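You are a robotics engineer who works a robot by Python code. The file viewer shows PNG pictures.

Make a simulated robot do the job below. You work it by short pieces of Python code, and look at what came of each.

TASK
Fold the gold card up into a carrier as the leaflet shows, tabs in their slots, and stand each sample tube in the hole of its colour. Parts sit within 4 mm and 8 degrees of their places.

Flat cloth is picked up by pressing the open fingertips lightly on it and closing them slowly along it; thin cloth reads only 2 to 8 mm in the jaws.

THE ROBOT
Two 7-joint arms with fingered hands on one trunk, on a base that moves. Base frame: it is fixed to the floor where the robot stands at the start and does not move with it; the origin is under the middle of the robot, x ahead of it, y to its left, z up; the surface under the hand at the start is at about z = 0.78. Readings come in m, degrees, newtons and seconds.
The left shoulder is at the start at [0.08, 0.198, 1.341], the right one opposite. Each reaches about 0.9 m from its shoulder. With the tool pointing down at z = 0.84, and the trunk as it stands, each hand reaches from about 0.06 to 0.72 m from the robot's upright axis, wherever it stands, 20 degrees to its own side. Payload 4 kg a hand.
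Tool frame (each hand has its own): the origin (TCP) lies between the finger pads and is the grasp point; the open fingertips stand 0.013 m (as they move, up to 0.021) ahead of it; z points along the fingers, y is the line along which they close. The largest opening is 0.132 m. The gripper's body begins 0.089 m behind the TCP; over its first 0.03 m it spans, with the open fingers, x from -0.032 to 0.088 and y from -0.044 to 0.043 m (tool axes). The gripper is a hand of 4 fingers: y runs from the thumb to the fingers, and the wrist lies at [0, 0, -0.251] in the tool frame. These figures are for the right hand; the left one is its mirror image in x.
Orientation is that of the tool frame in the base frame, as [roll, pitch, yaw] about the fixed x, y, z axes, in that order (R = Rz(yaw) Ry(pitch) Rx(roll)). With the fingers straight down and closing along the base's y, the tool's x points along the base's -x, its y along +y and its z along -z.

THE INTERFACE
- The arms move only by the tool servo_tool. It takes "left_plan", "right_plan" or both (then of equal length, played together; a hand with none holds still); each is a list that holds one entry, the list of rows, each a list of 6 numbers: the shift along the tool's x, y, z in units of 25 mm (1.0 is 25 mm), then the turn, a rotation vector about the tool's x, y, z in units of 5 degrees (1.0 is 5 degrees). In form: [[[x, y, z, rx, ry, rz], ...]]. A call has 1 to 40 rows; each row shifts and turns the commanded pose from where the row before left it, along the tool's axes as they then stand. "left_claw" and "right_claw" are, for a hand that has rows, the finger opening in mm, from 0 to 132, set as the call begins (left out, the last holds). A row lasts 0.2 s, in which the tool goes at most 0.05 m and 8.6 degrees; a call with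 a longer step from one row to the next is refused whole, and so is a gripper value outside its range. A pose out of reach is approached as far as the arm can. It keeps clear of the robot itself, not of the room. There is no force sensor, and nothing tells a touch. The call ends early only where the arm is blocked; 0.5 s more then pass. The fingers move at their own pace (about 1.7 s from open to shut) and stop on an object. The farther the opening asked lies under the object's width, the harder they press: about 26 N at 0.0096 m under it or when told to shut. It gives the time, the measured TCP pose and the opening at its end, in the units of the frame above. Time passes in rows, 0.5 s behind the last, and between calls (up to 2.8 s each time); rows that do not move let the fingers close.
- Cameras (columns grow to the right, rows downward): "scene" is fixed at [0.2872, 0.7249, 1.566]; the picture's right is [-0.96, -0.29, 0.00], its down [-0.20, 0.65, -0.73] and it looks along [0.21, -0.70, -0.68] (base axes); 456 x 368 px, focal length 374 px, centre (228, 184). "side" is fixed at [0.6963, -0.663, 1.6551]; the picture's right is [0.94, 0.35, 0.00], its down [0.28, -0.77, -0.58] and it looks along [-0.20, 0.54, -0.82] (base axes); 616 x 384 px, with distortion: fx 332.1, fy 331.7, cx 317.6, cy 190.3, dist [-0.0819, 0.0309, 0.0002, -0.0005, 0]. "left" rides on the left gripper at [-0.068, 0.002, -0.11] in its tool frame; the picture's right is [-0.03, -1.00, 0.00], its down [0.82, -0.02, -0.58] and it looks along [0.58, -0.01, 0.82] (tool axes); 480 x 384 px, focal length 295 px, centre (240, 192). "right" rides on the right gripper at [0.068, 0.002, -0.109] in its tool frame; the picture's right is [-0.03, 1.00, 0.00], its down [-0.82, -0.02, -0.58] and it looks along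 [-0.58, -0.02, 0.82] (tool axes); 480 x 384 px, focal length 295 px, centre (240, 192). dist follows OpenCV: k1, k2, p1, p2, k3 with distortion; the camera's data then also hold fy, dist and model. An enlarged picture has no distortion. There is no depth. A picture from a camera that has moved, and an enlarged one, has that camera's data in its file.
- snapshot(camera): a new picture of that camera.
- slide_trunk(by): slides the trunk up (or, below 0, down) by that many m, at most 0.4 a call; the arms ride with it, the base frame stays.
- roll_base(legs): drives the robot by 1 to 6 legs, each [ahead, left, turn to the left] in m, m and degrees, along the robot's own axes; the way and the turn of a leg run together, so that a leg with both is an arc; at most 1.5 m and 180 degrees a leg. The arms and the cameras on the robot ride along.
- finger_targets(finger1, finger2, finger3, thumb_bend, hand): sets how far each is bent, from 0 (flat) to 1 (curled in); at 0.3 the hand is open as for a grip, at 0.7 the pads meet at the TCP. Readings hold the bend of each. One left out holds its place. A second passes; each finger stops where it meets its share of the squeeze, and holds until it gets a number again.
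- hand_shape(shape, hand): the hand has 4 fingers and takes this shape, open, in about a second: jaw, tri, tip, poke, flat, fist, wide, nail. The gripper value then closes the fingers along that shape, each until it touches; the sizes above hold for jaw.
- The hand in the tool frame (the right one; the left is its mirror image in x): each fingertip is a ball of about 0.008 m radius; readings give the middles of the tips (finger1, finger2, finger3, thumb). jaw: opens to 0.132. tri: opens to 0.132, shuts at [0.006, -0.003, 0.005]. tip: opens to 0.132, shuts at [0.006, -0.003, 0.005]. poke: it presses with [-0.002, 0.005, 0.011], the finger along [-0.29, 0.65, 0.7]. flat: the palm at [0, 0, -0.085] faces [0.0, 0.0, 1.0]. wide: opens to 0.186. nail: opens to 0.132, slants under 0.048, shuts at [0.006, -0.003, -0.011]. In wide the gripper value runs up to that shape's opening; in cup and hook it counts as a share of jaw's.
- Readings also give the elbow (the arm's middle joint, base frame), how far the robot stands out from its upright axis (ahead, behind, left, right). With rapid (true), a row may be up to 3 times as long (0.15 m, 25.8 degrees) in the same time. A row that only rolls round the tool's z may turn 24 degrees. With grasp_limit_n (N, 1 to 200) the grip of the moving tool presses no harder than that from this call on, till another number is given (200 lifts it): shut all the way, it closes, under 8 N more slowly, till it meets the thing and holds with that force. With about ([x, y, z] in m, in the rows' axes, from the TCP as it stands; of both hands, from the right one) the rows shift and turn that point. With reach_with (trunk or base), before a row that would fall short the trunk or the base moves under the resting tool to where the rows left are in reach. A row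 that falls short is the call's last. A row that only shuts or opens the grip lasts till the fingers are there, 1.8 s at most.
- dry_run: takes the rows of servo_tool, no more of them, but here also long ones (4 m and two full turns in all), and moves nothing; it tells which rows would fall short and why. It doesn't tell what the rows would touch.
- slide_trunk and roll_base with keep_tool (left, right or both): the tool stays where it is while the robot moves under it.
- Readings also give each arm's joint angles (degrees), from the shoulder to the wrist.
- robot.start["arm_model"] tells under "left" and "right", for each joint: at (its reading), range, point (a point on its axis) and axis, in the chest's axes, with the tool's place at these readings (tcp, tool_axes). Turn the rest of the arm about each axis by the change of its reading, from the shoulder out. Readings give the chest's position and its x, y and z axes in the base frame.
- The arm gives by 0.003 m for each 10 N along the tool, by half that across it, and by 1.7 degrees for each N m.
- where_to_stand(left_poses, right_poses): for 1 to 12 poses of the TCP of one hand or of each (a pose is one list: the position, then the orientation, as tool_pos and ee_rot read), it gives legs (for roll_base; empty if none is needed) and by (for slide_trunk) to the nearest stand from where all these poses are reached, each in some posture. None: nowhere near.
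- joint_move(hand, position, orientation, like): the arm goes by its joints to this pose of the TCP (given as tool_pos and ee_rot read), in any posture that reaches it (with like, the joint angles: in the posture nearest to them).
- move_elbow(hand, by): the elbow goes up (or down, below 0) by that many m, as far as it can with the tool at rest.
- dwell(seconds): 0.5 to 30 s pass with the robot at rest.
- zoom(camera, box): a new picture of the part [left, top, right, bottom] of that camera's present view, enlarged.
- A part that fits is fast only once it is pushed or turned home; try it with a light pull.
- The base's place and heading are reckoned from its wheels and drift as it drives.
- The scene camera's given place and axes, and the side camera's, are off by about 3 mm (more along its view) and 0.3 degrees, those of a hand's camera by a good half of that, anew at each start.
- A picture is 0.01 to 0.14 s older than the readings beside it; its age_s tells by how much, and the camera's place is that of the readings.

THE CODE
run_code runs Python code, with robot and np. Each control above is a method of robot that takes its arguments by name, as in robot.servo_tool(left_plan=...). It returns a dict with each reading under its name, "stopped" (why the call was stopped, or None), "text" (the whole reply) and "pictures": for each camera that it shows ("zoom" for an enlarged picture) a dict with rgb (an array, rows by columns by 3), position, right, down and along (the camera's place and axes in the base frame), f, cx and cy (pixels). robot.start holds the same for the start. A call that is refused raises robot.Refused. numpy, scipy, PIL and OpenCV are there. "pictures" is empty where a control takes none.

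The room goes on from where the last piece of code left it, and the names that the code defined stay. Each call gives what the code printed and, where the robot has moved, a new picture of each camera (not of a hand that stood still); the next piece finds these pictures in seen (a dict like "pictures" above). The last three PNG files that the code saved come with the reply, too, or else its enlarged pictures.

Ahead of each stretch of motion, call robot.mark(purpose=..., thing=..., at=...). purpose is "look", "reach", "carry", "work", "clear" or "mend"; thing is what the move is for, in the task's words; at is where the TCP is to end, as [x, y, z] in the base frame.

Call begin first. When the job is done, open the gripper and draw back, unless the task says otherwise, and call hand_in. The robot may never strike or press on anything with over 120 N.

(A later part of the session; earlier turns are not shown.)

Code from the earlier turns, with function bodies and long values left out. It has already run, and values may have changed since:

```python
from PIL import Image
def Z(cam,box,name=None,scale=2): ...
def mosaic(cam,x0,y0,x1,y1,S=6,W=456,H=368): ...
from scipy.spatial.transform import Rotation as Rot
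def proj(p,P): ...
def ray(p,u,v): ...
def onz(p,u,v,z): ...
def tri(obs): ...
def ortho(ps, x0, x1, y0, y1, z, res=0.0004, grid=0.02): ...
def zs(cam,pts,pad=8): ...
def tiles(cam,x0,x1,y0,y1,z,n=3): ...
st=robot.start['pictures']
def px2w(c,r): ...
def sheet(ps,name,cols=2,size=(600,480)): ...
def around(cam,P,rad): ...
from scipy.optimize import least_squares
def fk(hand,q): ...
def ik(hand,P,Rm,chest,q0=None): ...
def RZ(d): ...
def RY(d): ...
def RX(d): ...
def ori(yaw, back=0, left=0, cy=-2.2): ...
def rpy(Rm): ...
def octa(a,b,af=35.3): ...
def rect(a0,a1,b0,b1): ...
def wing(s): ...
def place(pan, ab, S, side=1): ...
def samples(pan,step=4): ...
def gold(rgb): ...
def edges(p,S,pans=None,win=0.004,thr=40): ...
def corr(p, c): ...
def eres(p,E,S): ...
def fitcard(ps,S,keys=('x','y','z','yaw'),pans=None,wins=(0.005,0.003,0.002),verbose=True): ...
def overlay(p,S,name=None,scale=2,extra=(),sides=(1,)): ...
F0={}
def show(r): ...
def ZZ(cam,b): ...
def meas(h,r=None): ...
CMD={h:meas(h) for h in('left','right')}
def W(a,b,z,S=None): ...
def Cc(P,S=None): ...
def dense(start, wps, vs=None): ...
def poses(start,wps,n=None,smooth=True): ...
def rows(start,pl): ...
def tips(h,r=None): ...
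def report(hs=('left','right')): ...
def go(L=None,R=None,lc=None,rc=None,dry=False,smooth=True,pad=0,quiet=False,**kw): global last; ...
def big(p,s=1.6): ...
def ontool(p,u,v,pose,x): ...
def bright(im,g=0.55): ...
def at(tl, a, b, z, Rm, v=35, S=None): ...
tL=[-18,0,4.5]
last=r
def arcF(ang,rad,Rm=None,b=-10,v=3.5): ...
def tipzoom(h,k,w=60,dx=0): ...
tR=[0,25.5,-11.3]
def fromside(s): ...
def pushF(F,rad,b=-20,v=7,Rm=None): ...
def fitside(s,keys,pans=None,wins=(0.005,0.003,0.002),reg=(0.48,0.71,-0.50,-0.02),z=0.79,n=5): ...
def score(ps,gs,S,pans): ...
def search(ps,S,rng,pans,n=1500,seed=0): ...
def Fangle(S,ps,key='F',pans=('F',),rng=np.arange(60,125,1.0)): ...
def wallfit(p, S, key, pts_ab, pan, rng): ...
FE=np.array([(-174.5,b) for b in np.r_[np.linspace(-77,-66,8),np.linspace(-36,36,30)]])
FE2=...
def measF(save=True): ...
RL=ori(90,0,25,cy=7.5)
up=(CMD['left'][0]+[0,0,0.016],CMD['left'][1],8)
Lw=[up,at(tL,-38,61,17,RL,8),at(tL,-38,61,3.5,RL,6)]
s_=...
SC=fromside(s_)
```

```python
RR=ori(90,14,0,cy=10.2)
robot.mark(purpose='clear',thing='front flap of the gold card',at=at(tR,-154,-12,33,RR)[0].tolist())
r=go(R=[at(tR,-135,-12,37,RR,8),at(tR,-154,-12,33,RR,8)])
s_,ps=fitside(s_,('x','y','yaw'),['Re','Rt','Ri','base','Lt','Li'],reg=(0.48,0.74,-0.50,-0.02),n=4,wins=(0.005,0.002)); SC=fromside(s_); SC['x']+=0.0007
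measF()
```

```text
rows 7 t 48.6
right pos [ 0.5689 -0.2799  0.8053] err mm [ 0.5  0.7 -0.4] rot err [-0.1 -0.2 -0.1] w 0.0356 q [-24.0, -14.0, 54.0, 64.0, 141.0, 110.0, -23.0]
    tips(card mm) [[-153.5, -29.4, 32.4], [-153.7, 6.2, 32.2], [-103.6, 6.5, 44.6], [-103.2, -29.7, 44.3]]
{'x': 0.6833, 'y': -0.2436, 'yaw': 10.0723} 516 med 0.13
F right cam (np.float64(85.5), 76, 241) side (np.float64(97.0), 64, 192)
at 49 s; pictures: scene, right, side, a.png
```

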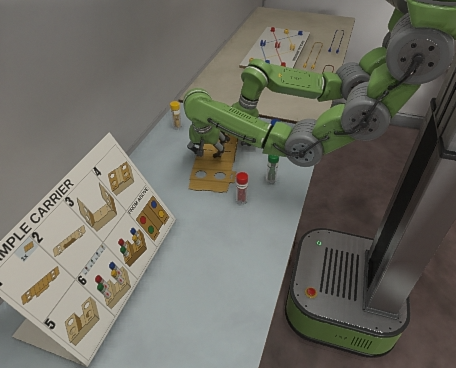

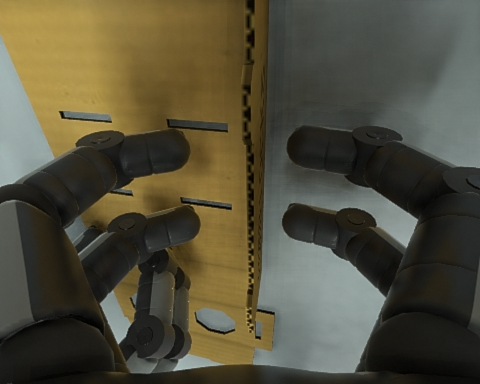

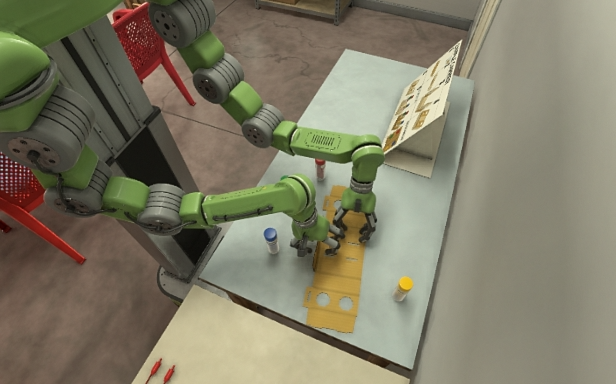

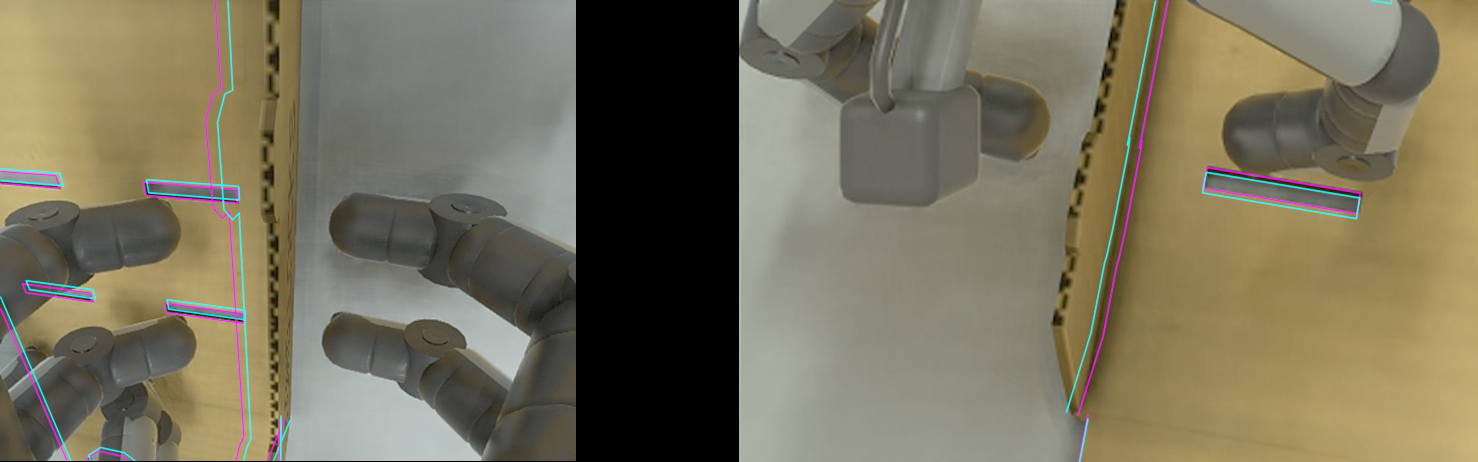

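```python
e=around('side',W(-135,-45,25),0.045); print('side',wallfit(e,s_,'F',FE2,'F',np.arange(78,92,0.25)))
robot.mark(purpose='work',thing='front flap of the gold card',at=pushF(131,34,-13)[0].tolist())
r=go(R=[pushF(90,35,-12,8),pushF(112,35,-12,8),pushF(131,35,-12,5)])
def resync(wins=(0.01,0.005,0.002),pans=('Re','Rt','Ri','base','Lt','Li')):
    global s_,SC,ps
    s_,ps=fitside(s_,('x','y','yaw'),list(pans),reg=(0.48,0.75,-0.50,-0.02),n=4,wins=wins); SC=fromside(s_); SC['x']+=0.0007
resync(); measF()
```

```text
side (np.float64(87.0), 69, 193)
rows 8 t 50.7
right pos [ 0.6056 -0.2747  0.8091] err mm [-0.4 -0.9  1.2] rot err [-0.1 -0.1  0. ] w 0.0367 q [-22.0, -5.0, 51.0, 57.0, 142.0, 109.0, -23.0]
    tips(card mm) [[-116.2, -30.9, 36.3], [-117.5, 4.4, 34.0], [-66.4, 5.1, 48.4], [-65.9, -31.1, 48.1]]
{'x': 0.6844, 'y': -0.2432, 'yaw': 10.6332} 426 med 0.14
F right cam (np.float64(133.0), 90, 227) side (np.float64(134.25), 78, 167)
at 51 s; pictures: scene, right, side, a.png
```

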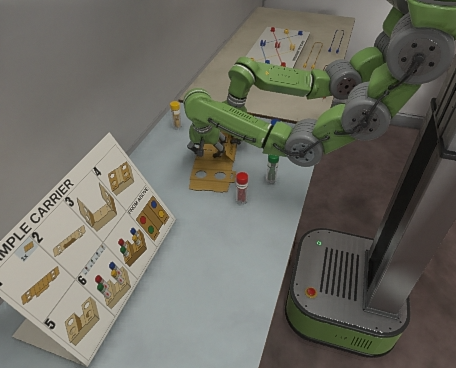

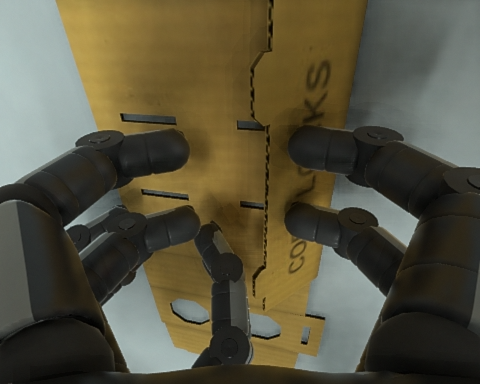

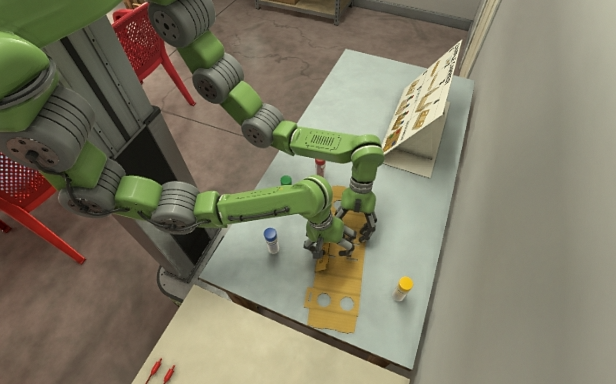

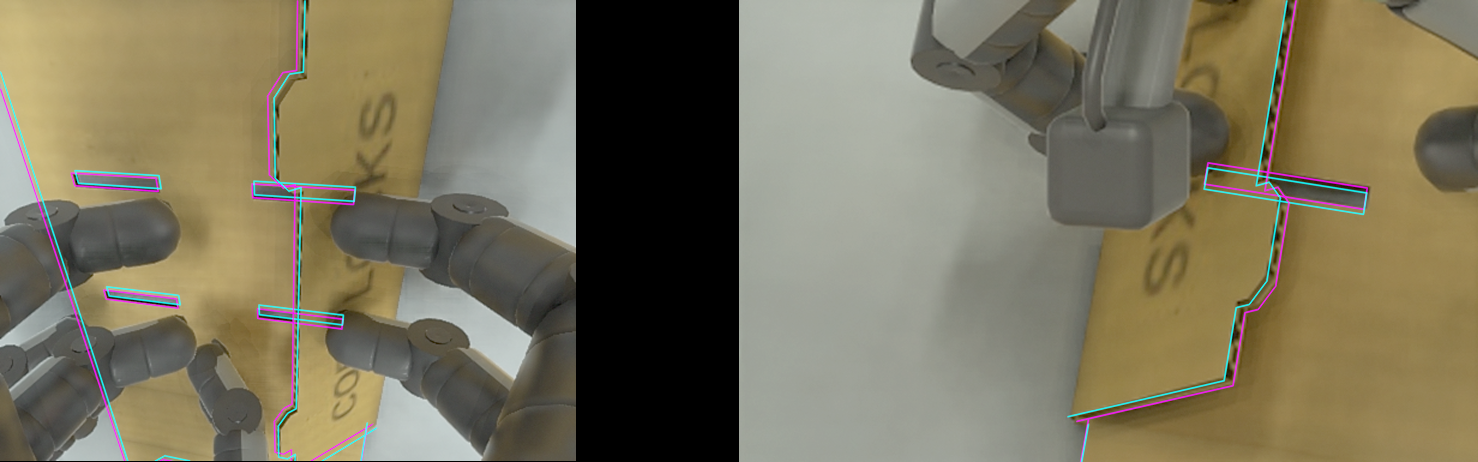

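```python
def dense(start,wps,vs=None):
    ps=[start]+[(np.array(w[0],float),w[1]) for w in wps]; c=[0]
    for i,w in enumerate(wps):
        v=(w[2] if len(w)>2 else 35)/1000
        c.append(c[-1]+max(np.linalg.norm(ps[i+1][0]-ps[i][0])/v,np.degrees(Rot.from_matrix(ps[i][1].T@ps[i+1][1]).magnitude())/6.5,w[3] if len(w)>3 else 0.05))
    return ps,np.array(c)
a=ZZ('side',[180,265,225,295]); b=ZZ('scene',[305,108,350,145]); 
sheet([a,b],'a.png',2)
ST=dict(SC,x=0.675,y=-0.246,yaw=0.0)
tO=[0,-25.5,-11.3]   # outer fingers (finger3, thumb) in nail shape
RW=ori(0,0,-10,cy=0)
Rw=[at(tR,-135,-13,38,RR,9),at(tR,-152,-14,40,RR,10),at(tR,-150,-25,72,ori(85,12,0,cy=10),16),(W(-95,-150,95,ST),ori(35,5,-6,cy=5)),at(tO,-65,-240,45,RW,30,ST),at(tO,-65,-240,12.5,RW,12,ST)]
RL=ori(90,0,14,cy=10.7); tC=[0,0,4.5]
Lw=[(CMD['left'][0],CMD['left'][1],10,5),(CMD['left'][0]+[0,0,0.035],CMD['left'][1],14),at(tC,-85,54,72,ori(90,0,18,cy=10),20),at(tC,-131.7,52,66,RL,18),at(tC,-131.7,52,29,RL,12)]
go(L=Lw,R=Rw,dry=True)
```

```text
26 every row is in reach
left fingertips at the last pose, as now bent (base frame): [[0.525, -0.205, 0.807], [0.529, -0.241, 0.814], [0.582, -0.23, 0.814], [0.575, -0.196, 0.806]]
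right fingertips at the last pose, as now bent (base frame): [[0.593, -0.436, 0.798], [0.629, -0.435, 0.798], [0.629, -0.487, 0.789], [0.593, -0.487, 0.789]]
at 51 s; pictures: scene, side, a.png
```

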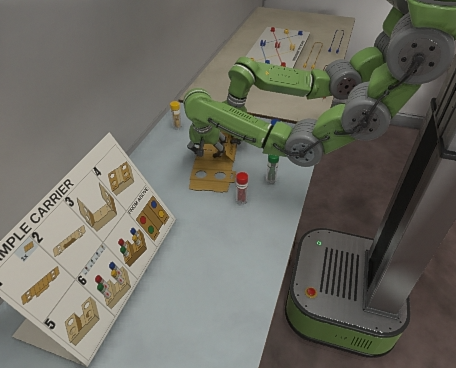

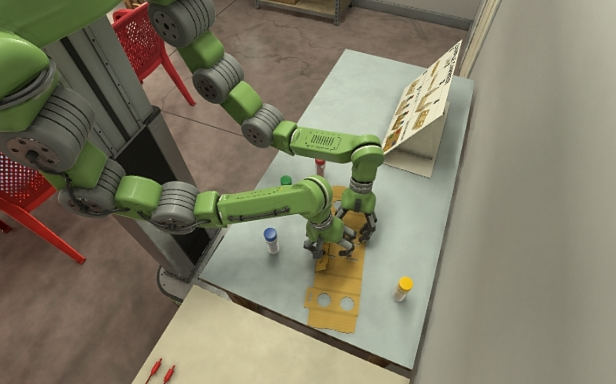

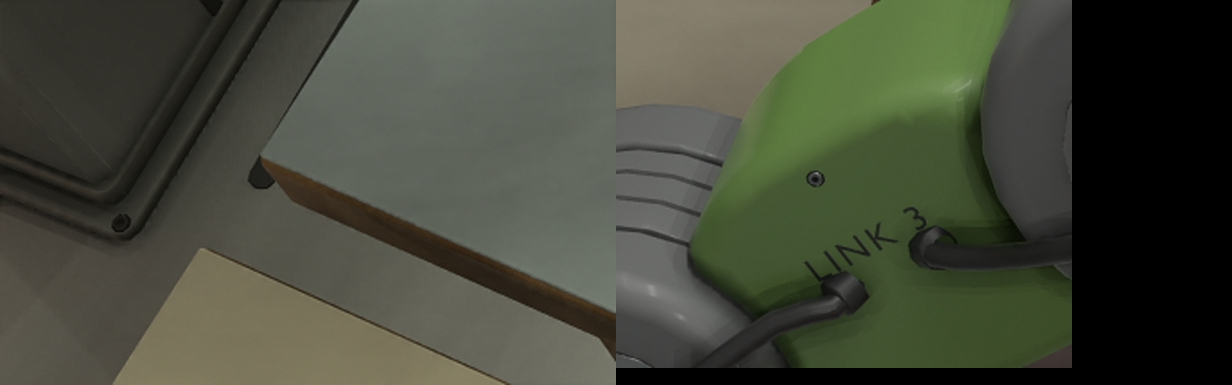

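```python
for z in (0.76,0.78,0.80):
    p1=[onz(st['right'],120,0,z),onz(st['right'],181,342,z)]; p2=[onz(st['side'],196,284.5,z),onz(st['side'],409,379,z)]
    print(z,[round(float(np.interp(0.6,[p[0][0],p[1][0]],[p[0][1],p[1][1]])),4) for p in(p1,p2)])
robot.mark(purpose='clear',thing='front flap of the gold card',at=at(tR,-152,-22,72,RR)[0].tolist())
r=go(R=[at(tR,-135,-13,38,RR,9),at(tR,-152,-14,42,RR,10),at(tR,-153,-22,72,ori(88,12,0,cy=10),14)])
resync((0.004,0.002))
g=ZZ('right',[100,0,420,300]); e=around('side',W(-135,-45,25),0.045)
a=wallfit(g,SC,'F',FE,'F',np.arange(80,100,0.25)); b=wallfit(e,s_,'F',FE2,'F',np.arange(80,95,0.25)); print(a,b)
sheet([bright(overlay(g,dict(SC,F=90),None,1.2,sides=(1,-1))),bright(overlay(e,dict(s_,F=90),None,1.2,sides=(1,-1)))],'a.png',2)
```

```text
0.76 [-0.515, -0.5029]
0.78 [-0.5082, -0.5064]
0.8 [-0.5015, -0.5098]
rows 8 t 52.6
right pos [ 0.5728 -0.2932  0.8427] err mm [ 0.4 -1.  -1. ] rot err [ 0.1 -0.5 -0. ] w 0.0352 q [-22.0, -14.0, 60.0, 64.0, 137.0, 120.0, -28.0]
    tips(card mm) [[-153.8, -41.1, 70.5], [-152.1, -5.2, 70.5], [-102.0, -7.6, 81.5], [-103.2, -43.8, 80.9]]
{'x': 0.6841, 'y': -0.2433, 'yaw': 10.5231} 529 med 0.14
(np.float64(92.5), 103, 198) (np.float64(93.5), 74, 265)
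at 53 s; pictures: scene, right, side, a.png
```

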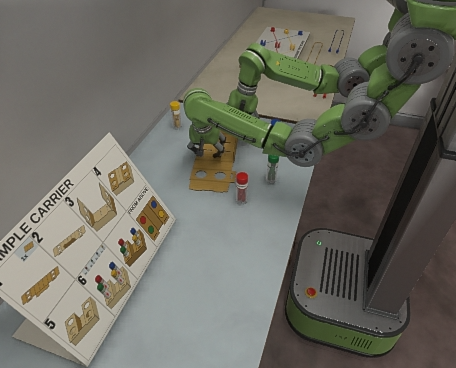

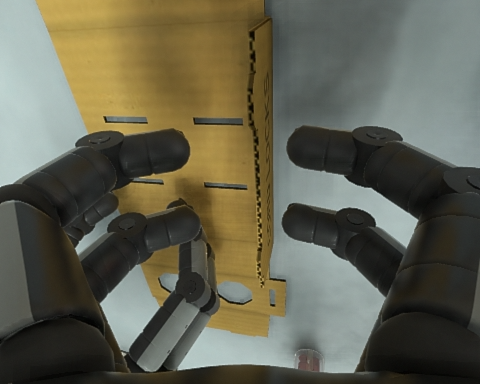

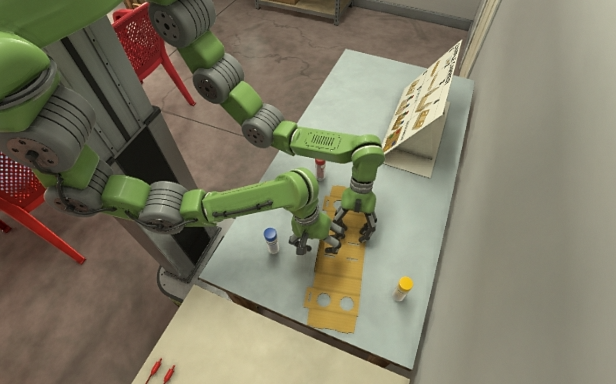

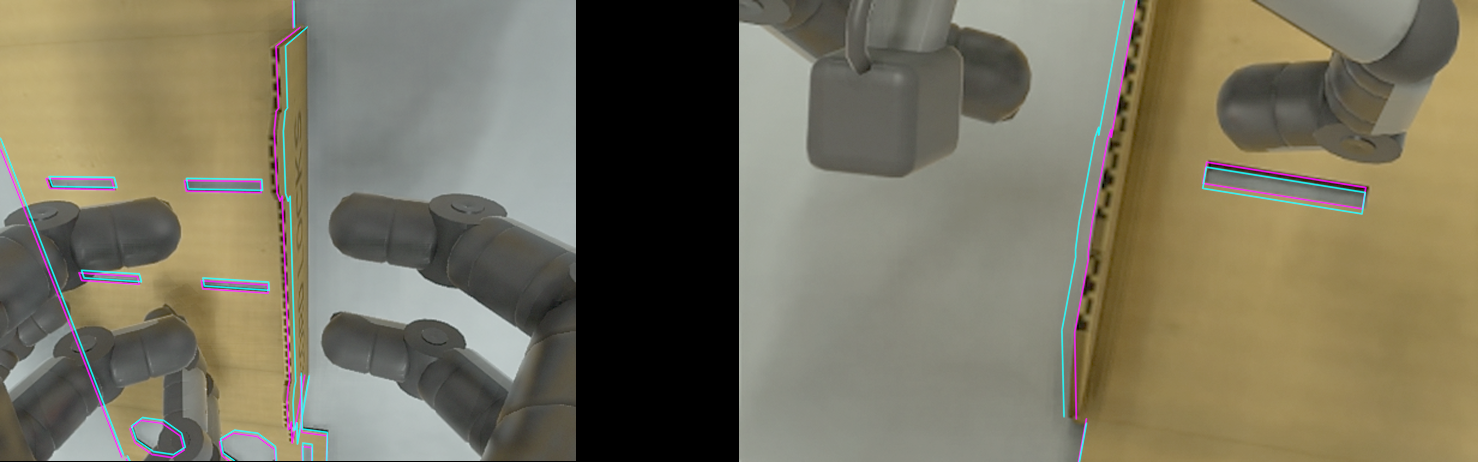

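```python
tO=[0,-38,4.5]
RW=ori(0,0,-24,cy=0)
Rw=[(W(-100,-150,100,ST),ori(40,6,-10,cy=5)),at(tO,-65,-254,50,RW,30,ST),at(tO,-65,-256,15,RW,14,ST)]
RL=ori(90,0,14,cy=10.6)
Lw=[(CMD['left'][0]+[0,0,0.014],CMD['left'][1],10,2),(CMD['left'][0]+[0,0,0.04],CMD['left'][1],14),at(tC,-85,54,74,ori(90,0,18,cy=10),20),at(tC,-130.5,52,68,RL,18),at(tC,-130.5,52,29,RL,12)]
go(L=Lw,R=Rw,dry=True)
```

```text
21 every row is in reach
left fingertips at the last pose, as now bent (base frame): [[0.525, -0.205, 0.807], [0.53, -0.24, 0.814], [0.583, -0.23, 0.814], [0.575, -0.196, 0.806]]
right fingertips at the last pose, as now bent (base frame): [[0.593, -0.45, 0.832], [0.629, -0.45, 0.833], [0.629, -0.498, 0.811], [0.593, -0.498, 0.811]]
at 53 s; pictures: scene, side
```

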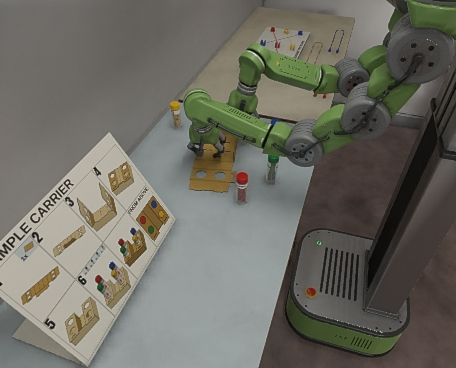

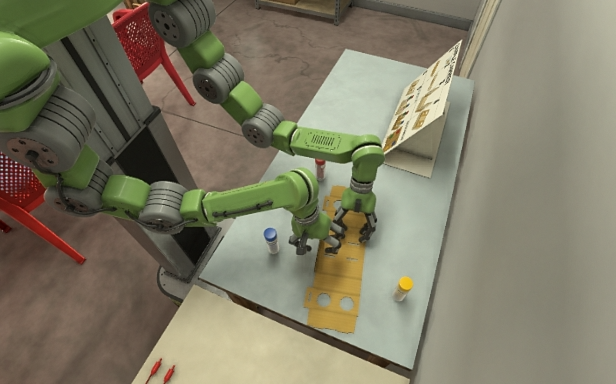

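```python
robot.mark(purpose='reach',thing='right wing of the gold card',at=Rw[-1][0].tolist())
r=go(L=Lw,R=Rw,rc=60)
print(r['right_fingertips'],r['left_fingertips'])
g=robot.snapshot(camera='left')['pictures']['left']
Image.fromarray(bright(overlay(g,dict(SC,F=93),None,1.6))).save('a.png')
```

```text
rows 21 t 57.3
left pos [ 0.5528 -0.2172  0.8152] err mm [-0.6  0.8  4.3] rot err [ 0.5  0.1 -0.1] w 0.039 q [-14.0, 4.0, 22.0, 88.0, 141.0, 137.0, -22.0]
    tips(card mm) [[-158.7, 70.9, 28.8], [-158.6, 34.5, 36.1], [-103.8, 35.6, 36.8], [-103.7, 70.7, 28.3]]
right pos [ 0.6112 -0.4714  0.8106] err mm [ 1.2 -2.3 -1.5] rot err [ 0.1 -0.3  0.2] w 0.0602 q [14.0, 10.0, 37.0, 54.0, 155.0, 133.0, 32.0]
    tips(card mm) [[-132.3, -170.3, 50.1], [-96.3, -177.5, 51.3], [-109.3, -245.5, 20.2], [-144.1, -239.0, 20.3]]
[[0.0183, 0.0377, -0.0019], [-0.0184, 0.0375, -0.0031], [-0.0178, -0.0384, -0.0029], [0.0176, -0.0381, -0.0031]] [[-0.0185, 0.0278, 0.0047], [0.0186, 0.0276, 0.0061], [0.0176, -0.0272, 0.0051], [-0.0185, -0.0272, 0.0052]]
at 57 s; pictures: scene, right, left, side, a.png
```

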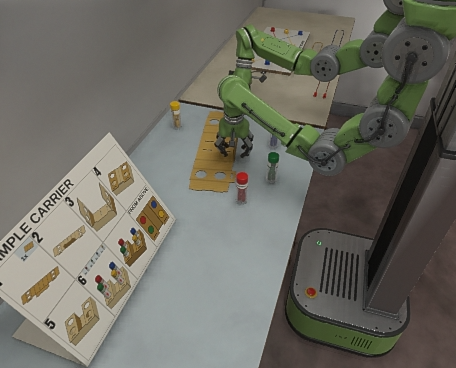

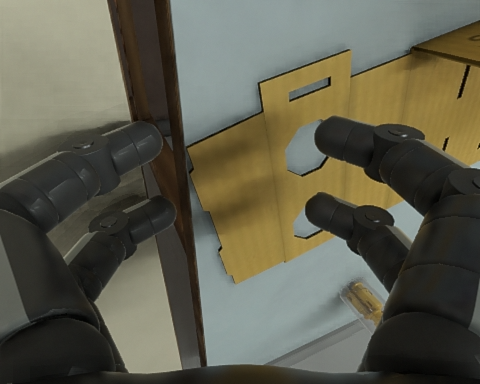

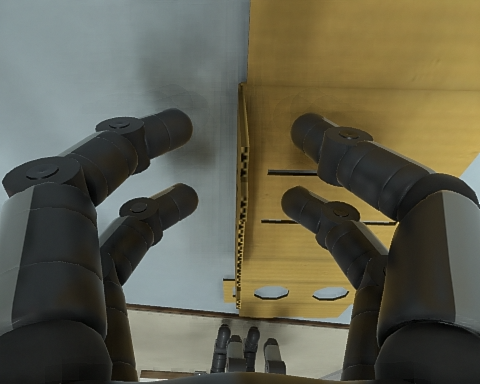

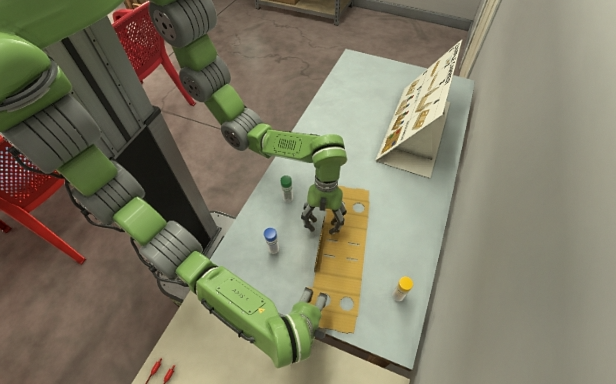

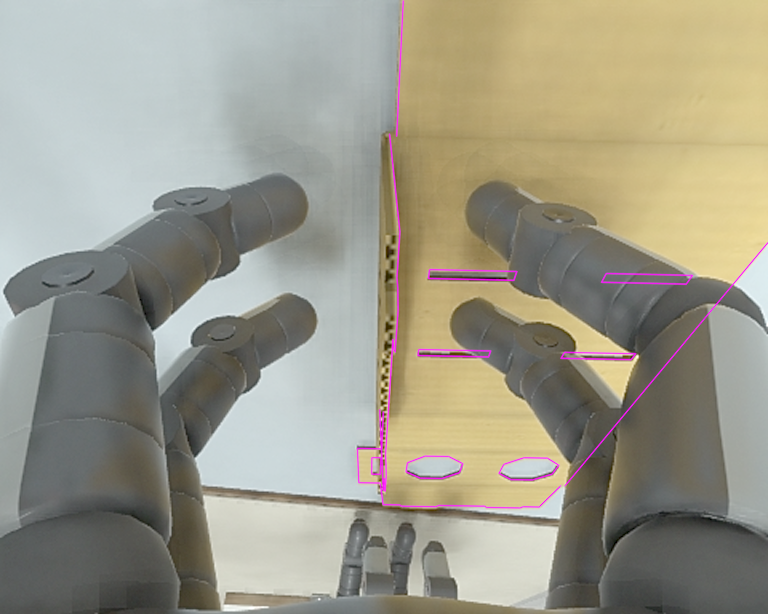

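```python
def rebase(h,k=1.0):
    p,Rm=meas(h); CMD[h]=(CMD[h][0]+k*(p-CMD[h][0]),CMD[h][1])
rebase('left',0.9); rebase('right',0.5)
robot.mark(purpose='work',thing='gold card, raised by its front wall',at=at(tC,-130.5,52.5,42,ori(90,0,17.5,cy=0),S=ST)[0].tolist())
r=robot.servo_tool(left_plan=[[[0,0,0,0,0,0]]],left_claw=0,grasp_limit_n=22); last=r; report(['left'])
Lw=[at(tC,-130.5,52.5,34,ori(90,0,14.3,cy=3),6,ST),at(tC,-130.5,52.5,42.5,ori(90,0,17.5,cy=0),5,ST)]
Lw=[w+(3,) for w in Lw]
r=go(L=Lw)
g=robot.snapshot(camera='right')['pictures']['right']; e=around('scene',W(-65,-190,10,ST),0.09)
sheet([bright(overlay(g,dict(ST,F=93),None,1.6)),big(e)],'a.png',2)
```

```text
left pos [ 0.5527 -0.2172  0.8151] err mm [-0.2  0.1  0.3] rot err [ 0.5  0.1 -0.1] w 0.0002 q [-14.0, 4.0, 22.0, 88.0, 141.0, 137.0, -22.0]
    tips(card mm) [[-138.0, 69.7, 28.5], [-137.2, 35.5, 36.4], [-123.1, 35.9, 36.6], [-123.7, 70.8, 28.6]]
rows 10 t 61.8
left pos [ 0.5452 -0.1904  0.8248] err mm [0.7 1.7 0.5] rot err [0.5 0.3 0. ] w 0.0002 q [-9.0, 1.0, 26.0, 87.0, 142.0, 143.0, -41.0]
    tips(card mm) [[-137.8, 98.9, 38.1], [-142.1, 63.9, 47.3], [-129.9, 62.3, 48.3], [-124.5, 97.2, 38.1]]
at 62 s; pictures: scene, left, side, a.png
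```

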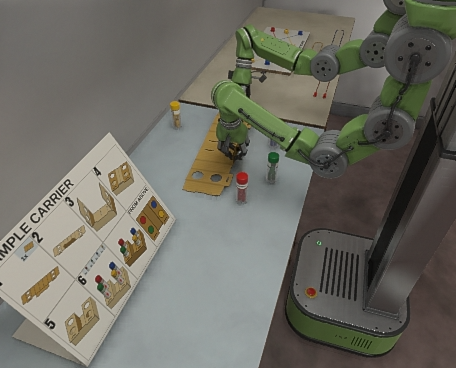

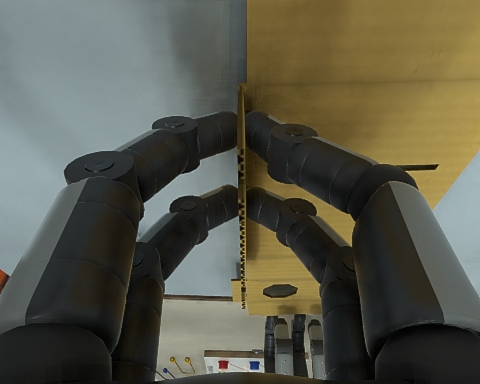

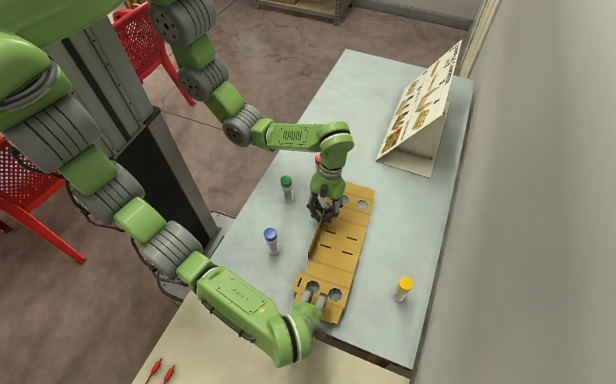

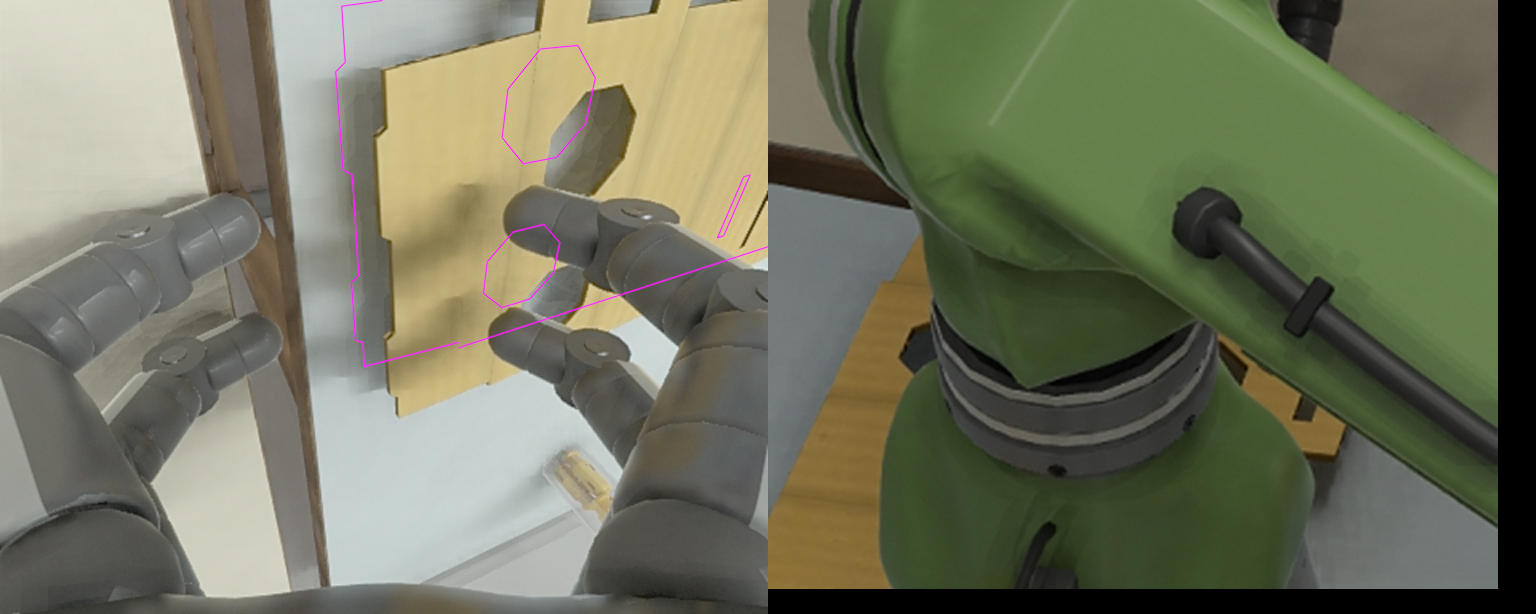

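```python
def fixcam(cam,p):
    if cam in('left','right'): return p
    s=F0[cam][0]; c0=np.array([s['x'],s['y'],s['z']+0.0003]); c1=np.array([0.6654,-0.2627,0.7802]); Q=RZ(-2.12-s['yaw'])
    q=dict(p); q['position']=Q@(np.asarray(p['position'])-c0)+c1
    for k in('right','down','along'): q[k]=Q@np.asarray(p[k])
    return q
def views(cam,x0=0.50,x1=0.70,y0=-0.49,y1=-0.01,z=0.79,n=4): return [fixcam(cam,p) for p in tiles(cam,x0,x1,y0,y1,z,n)]
def look(cam,P,rad): return fixcam(cam,around(cam,P,rad))
gs=[ZZ('right',[200,0,440,192]),ZZ('right',[200,130,440,322])]
ps=views('side')
S=dict(ST,F=93,roll=-3.5,z=0.7935,pitch=0)
S=search(ps+gs,S,dict(x=0.004,y=0.004,z=0.005,roll=1,pitch=2,yaw=1),['Rt','Ri','Re','base'],n=600)
S,E=fitcard(ps+gs,S,keys=('x','y','z','yaw','roll','pitch','R1','R2','L1'),pans=['Re','Rt','Ri','base','Lt','Li','Le'],wins=(0.004,0.002))
print(Cc(place('Ri',[(-110,-224.5),(-83,-221.7),(-47,-221.7),(-20,-224.5)],S,-1),ST), Cc(tips('right'),ST))
sheet([overlay(gs[0],S,None,1.2),overlay(ps[1],S,None,1.2)],'a.png',2)
```

```text
{'x': 0.6776, 'y': -0.2416, 'z': 0.7883, 'yaw': 2.3175, 'roll': -3.6966, 'pitch': 2.1297, 'R1': -2.5299, 'R2': 2.1029, 'L1': 2.1096} 695 med 0.11
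[[ -97.8 -224.1   25.4]
 [ -70.9 -220.2   24.2]
 [ -35.  -218.8   22.9]
 [  -7.9 -220.5   22. ]] [[ -81.  -191.2   48.8]
 [ -44.3 -191.7   50. ]
 [ -44.5 -261.    18.9]
 [ -79.9 -260.9   19. ]]
at 62 s; pictures: a.png
```

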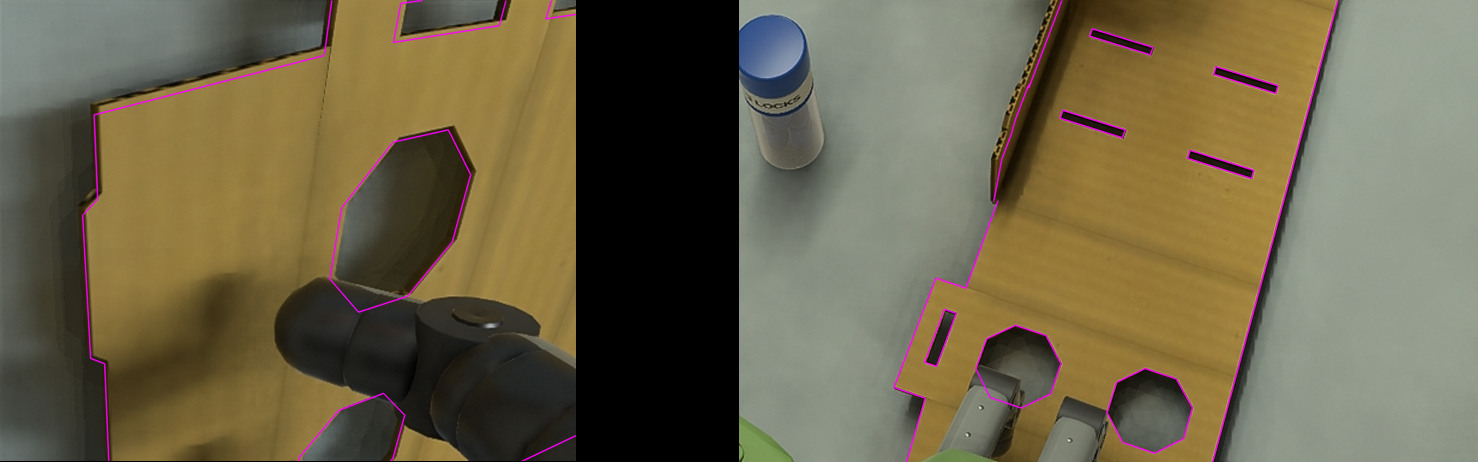

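```python
tO=[0,-38.2,-3]
SC=dict(ST,x=0.6770,y=-0.2425,yaw=2.3,F=93,z=0.7802)
RW=ori(0,0,-23,cy=2.3)
robot.mark(purpose='reach',thing='right wing of the gold card',at=at(tO,-54,-212,12.5,RW)[0].tolist())
Rw=[at(tO,-56,-238,13,RW,10),at(tO,-54,-212,12.5,RW,8),at(tO,-54,-211.5,13,RW,8,)+(4,)]
Lw=[(CMD['left'][0],CMD['left'][1],10,5.5),at(tC,-130.5,52.5,29.5,ori(90,0,14,cy=0),4,ST)+(4,)]
r=go(L=Lw,R=Rw)
gs=[ZZ('right',[120,0,380,208]),ZZ('right',[120,130,380,338])]
ps=views('side')
S=dict(SC,roll=0,pitch=0,R1=7,R2=4,R3=1)
S,E=fitcard(ps,S,keys=('x','y','yaw'),pans=['base','Lt','Li','Le'],wins=(0.006,0.003,0.002))
S,E=fitcard(ps,S,keys=('x','y','yaw','R1','R2'),pans=['Re','Rt','Ri','base','Lt','Li','Le'],wins=(0.004,0.002))
sheet([overlay(gs[0],S,None,1.2),overlay(ps[1],S,None,1.2)],'a.png',2)
```

```text
rows 13 t 64.7
left pos [ 0.5454 -0.1937  0.8137] err mm [ 0.9 -1.3  2.3] rot err [0.4 0.3 0.1] w 0.0002 q [-11.0, 2.0, 25.0, 86.0, 139.0, 142.0, -39.0]
    tips(card mm) [[-136.3, 70.9, 28.0], [-135.5, 35.2, 35.1], [-123.1, 35.4, 36.1], [-122.8, 70.1, 28.2]]
right pos [ 0.6324 -0.4202  0.8042] err mm [ 2.3 -0.5  1.5] rot err [ 0.1 -0.1  0. ] w 0.0602 q [8.0, 14.0, 32.0, 52.0, 158.0, 127.0, 39.0]
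    tips(card mm) [[-70.0, -141.8, 43.2], [-33.3, -142.5, 44.3], [-34.2, -211.4, 13.5], [-69.8, -211.6, 13.7]]
{'x': 0.6784, 'y': -0.241, 'yaw': 2.3536} 360 med 0.07
{'x': 0.6784, 'y': -0.2409, 'yaw': 2.3848, 'R1': 5.7753, 'R2': 3.1469} 521 med 0.08
at 65 s; pictures: scene, right, left, side, a.png
```

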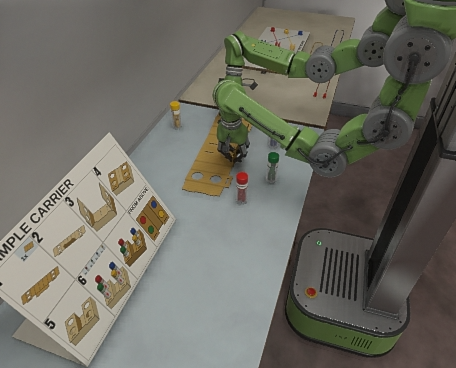

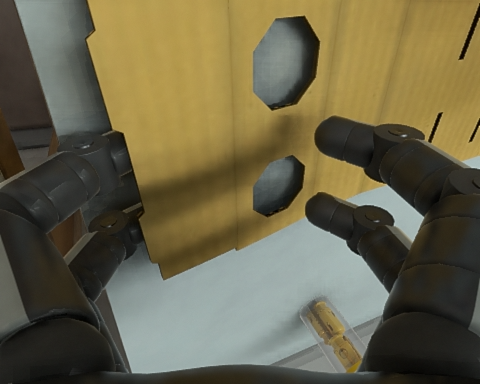

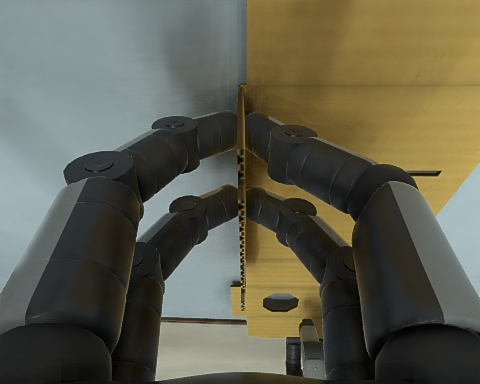

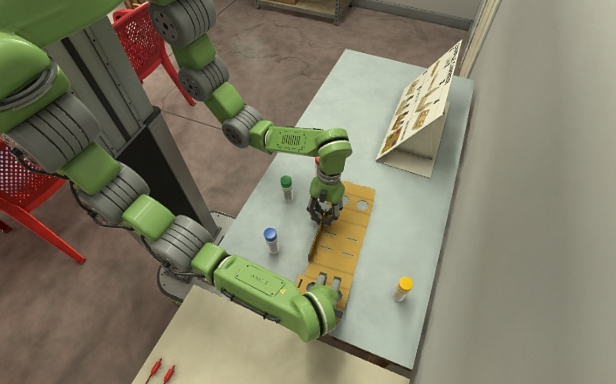

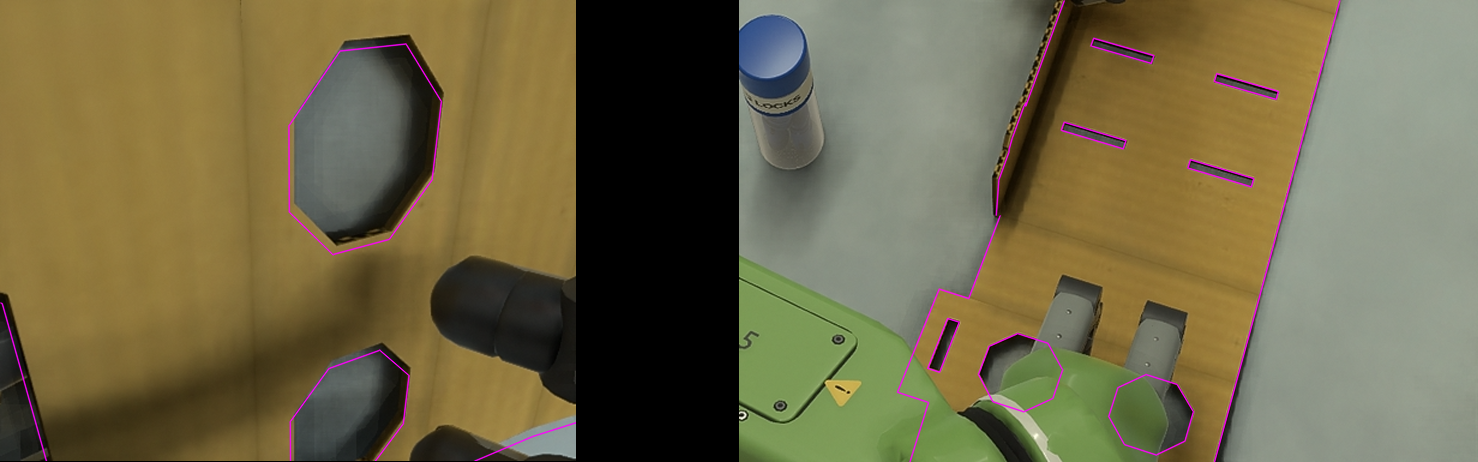

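```python
SC.update(x=0.6784,y=-0.2409,yaw=2.37)
def inv(sig): return sig if sig<=12 else 4*(sig-9)
def chain(f1,f2,f3,s,off=9.2,link=2):
    # returns (outward distance from card centre, z) of ball centre touching outer face of panel `link` at s from its hinge
    p=np.array([78.6,2.6]); ang=0
    for k,(f,l) in enumerate(zip((f1,f2,f3),(45.5,54.5,0))):
        ang+=np.radians(f); d=np.array([np.cos(ang),np.sin(ang)])
        if k==link: return p+s*d+off*np.array([d[1],-d[0]])
        p=p+l*d
def equil(f2,s):
    sig2=f2 if f2<=12 else 9+0.25*f2; f3=0
    for i in range(20):
        Fo=sig2/(s+54.5*np.cos(np.radians(f3))); f3=inv(Fo*s)
    return inv(Fo*(s+54.5*np.cos(np.radians(f3))+45.5*np.cos(np.radians(f2+f3)))),f2,f3
for f2 in (5,8,11,14,20,30,40,55,70,80,90):
    e=equil(f2,31); e2=equil(f2,20); print(np.round(e),chain(*e,31).round(1),np.round(e2),chain(*e2,20).round(1))
path=[]
for f2,t in((8,23),(11,22),(14,21),(20,20),(28,19),(38,17),(50,15)):
    u,z=chain(*equil(f2,31),31); path.append(at(tO,-53,-u,z,ori(0,0,-t,cy=2.37),14))
go(R=path,dry=True)
```

```text
[8. 5. 2.] [209.2  19.4] [8. 5. 1.] [198.4  17.3]
[13.  8.  3.] [206.   35.9] [15.  8.  2.] [194.6  36.3]
[31. 11.  4.] [186.7  77.8] [34. 11.  3.] [175.   75.4]
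[39. 14.  5.] [170.7  96.4] [43. 14.  3.] [159.2  92.4]
[47. 20.  5.] [149.1 112.8] [51. 20.  4.] [138.5 106.7]
[59. 30.  6.] [110.5 127.5] [63. 30.  4.] [102.3 118.7]
[68. 40.  7.] [ 74.6 128.6] [73. 40.  5.] [ 69.6 118.3]
[77. 55.  8.] [ 34.6 114.4] [82. 55.  6.] [ 34.7 104.2]
[80. 70. 10.] [13.1 93.8] [84. 70.  7.] [17.7 86.4]
[79. 80. 11.] [ 7.1 81. ] [83. 80.  8.] [14.1 76.3]
[76. 90. 12.] [ 5.7 70. ] [78. 90.  9.] [14.8 68.3]
19 every row is in reach
right fingertips at the last pose, as now bent (base frame): [[0.606, -0.215, 0.917], [0.642, -0.214, 0.919], [0.646, -0.287, 0.898], [0.61, -0.289, 0.898]]
at 65 s; pictures: scene, side
```

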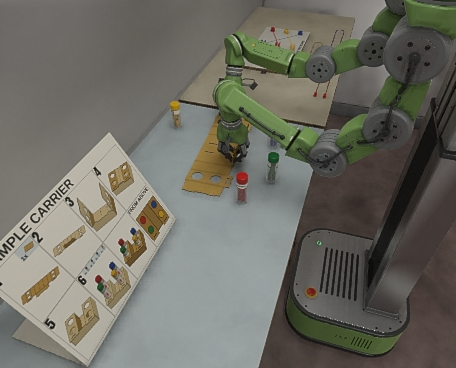

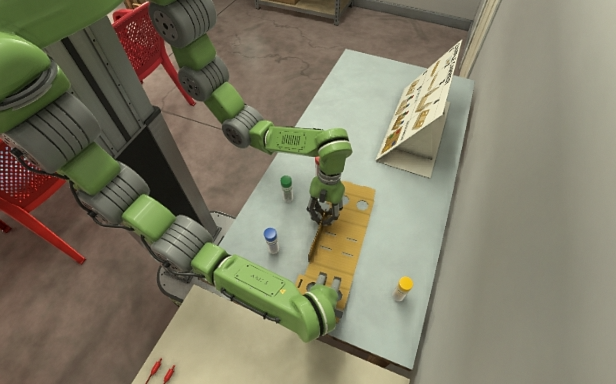

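```python
rebase('right',0.6)
robot.mark(purpose='work',thing='right wing of the gold card',at=path[5][0].tolist())
r=go(R=path[:6])
S=dict(SC,R1=66,R2=38,R3=7)
g=robot.snapshot(camera='right')['pictures']['right']; l=robot.snapshot(camera='left')['pictures']['left']; e=look('side',W(-65,-70,50),0.11)
sheet([overlay(g,S,None,1.3),overlay(e,S,None,1.3)],'a.png',2)
```

```text
rows 16 t 68.9
right pos [ 0.6255 -0.2869  0.9141] err mm [-1.8  0.1 -1. ] rot err [ 0.2 -0.3  0.1] w 0.0602 q [-11.0, 13.0, 47.0, 55.0, 141.0, 144.0, 48.0]
    tips(card mm) [[-73.2, -8.4, 149.5], [-36.5, -8.8, 150.7], [-37.1, -80.6, 127.2], [-72.4, -80.7, 127.7]]
at 69 s; pictures: scene, right, side, a.png
```

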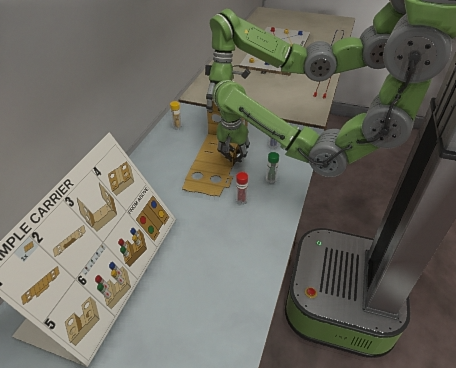

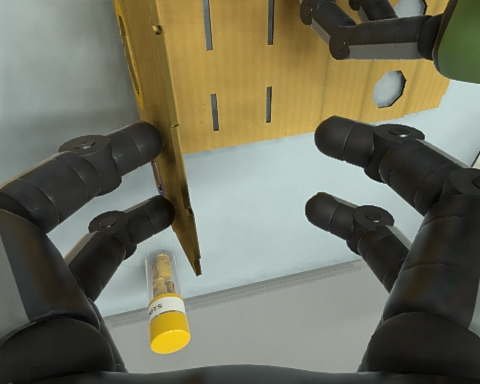

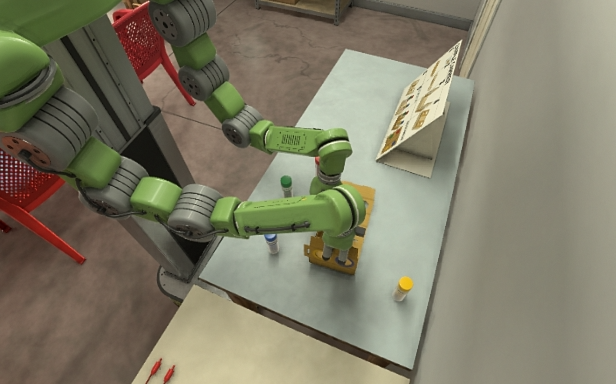

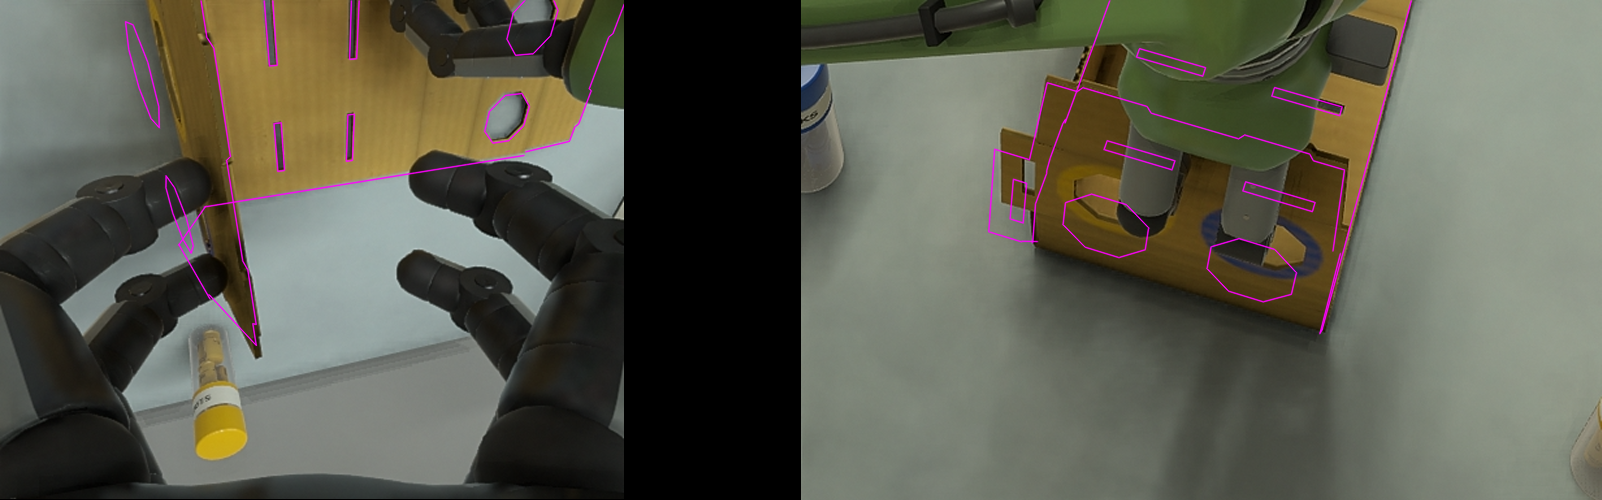

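```python
def ptfit(obs,S,keys):
    sc_=np.array([0.001 if k in 'xyz' else 1 for k in keys]); x0=np.array([S.get(k,0) for k in keys],float)
    def f(x):
        s=dict(S); s.update(zip(keys,x0+x*sc_)); out=[]
        for p,pan,ab,side,u,v in obs:
            P=place(pan,[ab],s,side)[0]; out+=list((proj(p,P)-[u,v])*((P-p['position'])@p['along'])/p['f']*1000)
        return np.r_[out,x*0.01]
    r=least_squares(f,np.zeros(len(keys))); s=dict(S); s.update(zip(keys,x0+r.x*sc_))
    print({k:round(float(s[k]),4) for k in keys},'res',r.fun[:-len(keys)].round(1)); return s
k=1.3
obs=[(e,'Rt',(-143.1,-178.6),-1,(1003-801)/k,131/k),(e,'Rt',(-143.1,-124.1),-1,(1001-801)/k,200/k),(e,'Ri',(-125.3,-221.7),-1,(1046-801)/k,78/k),(e,'Ri',(-6.3,-221.7),-1,(1348-801)/k,163/k),(g,'Ri',(-6.3,-221.7),0,260/k,356/k)]
S=ptfit(obs,S,('R1','R2','R3'))
sheet([overlay(g,S,None,1.3),overlay(e,S,None,1.3,sides=(-1,))],'a.png',2)
```

```text
{'R1': 86.05, 'R2': 10.6615, 'R3': 4.2662} res [-1.5 -0.5 -1.   0.   0.1 -0.9 -0.8  0.1  0.2  1.6]
at 69 s; pictures: a.png
```

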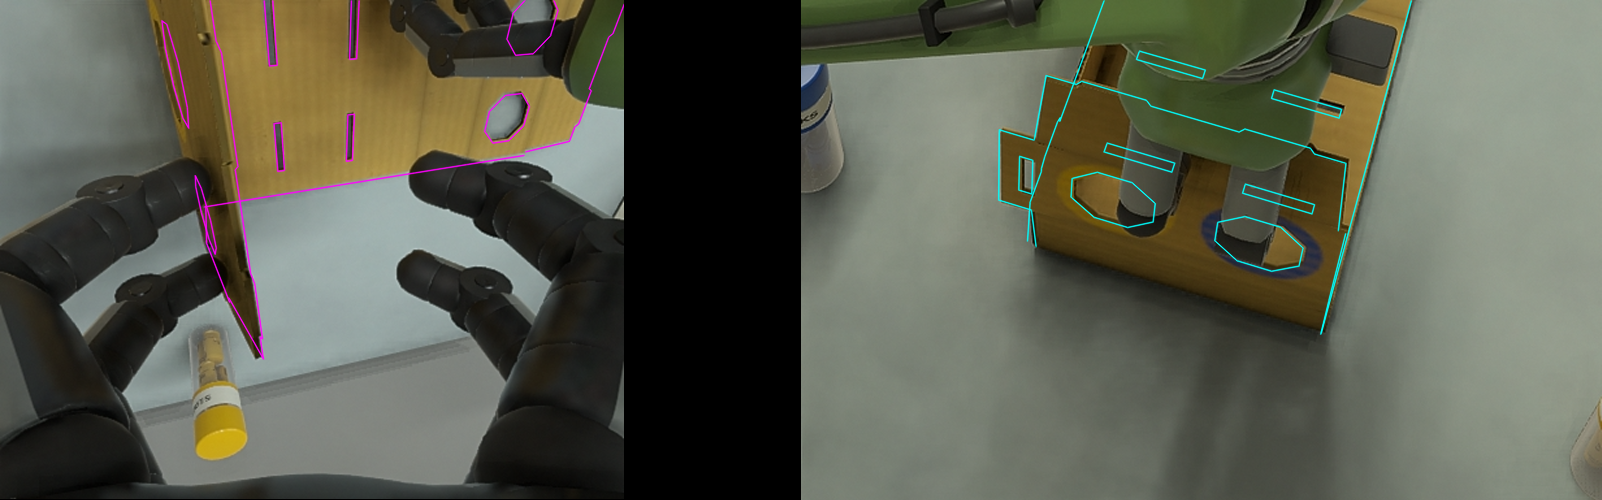

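```python
robot.mark(purpose='clear',thing='right wing of the gold card',at=W(-55,-75,175).tolist())
r=robot.hand_shape(shape='jaw',hand='right'); last=r; report(['right'])
RH=ori(90,0,-7,cy=2.37)
w1=[(CMD['right'][0]+[0,-0.022,0.022],CMD['right'][1],12),(CMD['right'][0]+[-0.005,-0.026,0.05],ori(8,0,-10,cy=2.4),14)]
w2=[at(tC,-115,-58,165,ori(75,0,-7,cy=2.4),30),at(tC,-131,-52,100,RH,25),at(tC,-131,-52,33,RH,18)]
go(R=w1+w2,dry=True)
g=robot.snapshot(camera='right')['pictures']['right']; OPEN=(g,meas('right'),last)
Image.fromarray(bright(big(ZZ('right',[300,60,480,260]),1.6))).save('a.png')
```

```text
right pos [ 0.6255 -0.2868  0.9142] err mm [-1.8  0.2 -0.9] rot err [ 0.2 -0.3  0.1] w 0.1228 q [-11.0, 13.0, 47.0, 55.0, 141.0, 144.0, 48.0]
    tips(card mm) [[-73.1, 28.0, 153.7], [-36.9, 27.9, 153.2], [-36.3, -111.9, 110.1], [-72.1, -110.2, 109.4]]
24 every row is in reach
right fingertips at the last pose, as now bent (base frame): [[0.476, -0.319, 0.807], [0.474, -0.283, 0.811], [0.622, -0.277, 0.812], [0.623, -0.312, 0.808]]
at 70 s; pictures: scene, right, side, a.png
```

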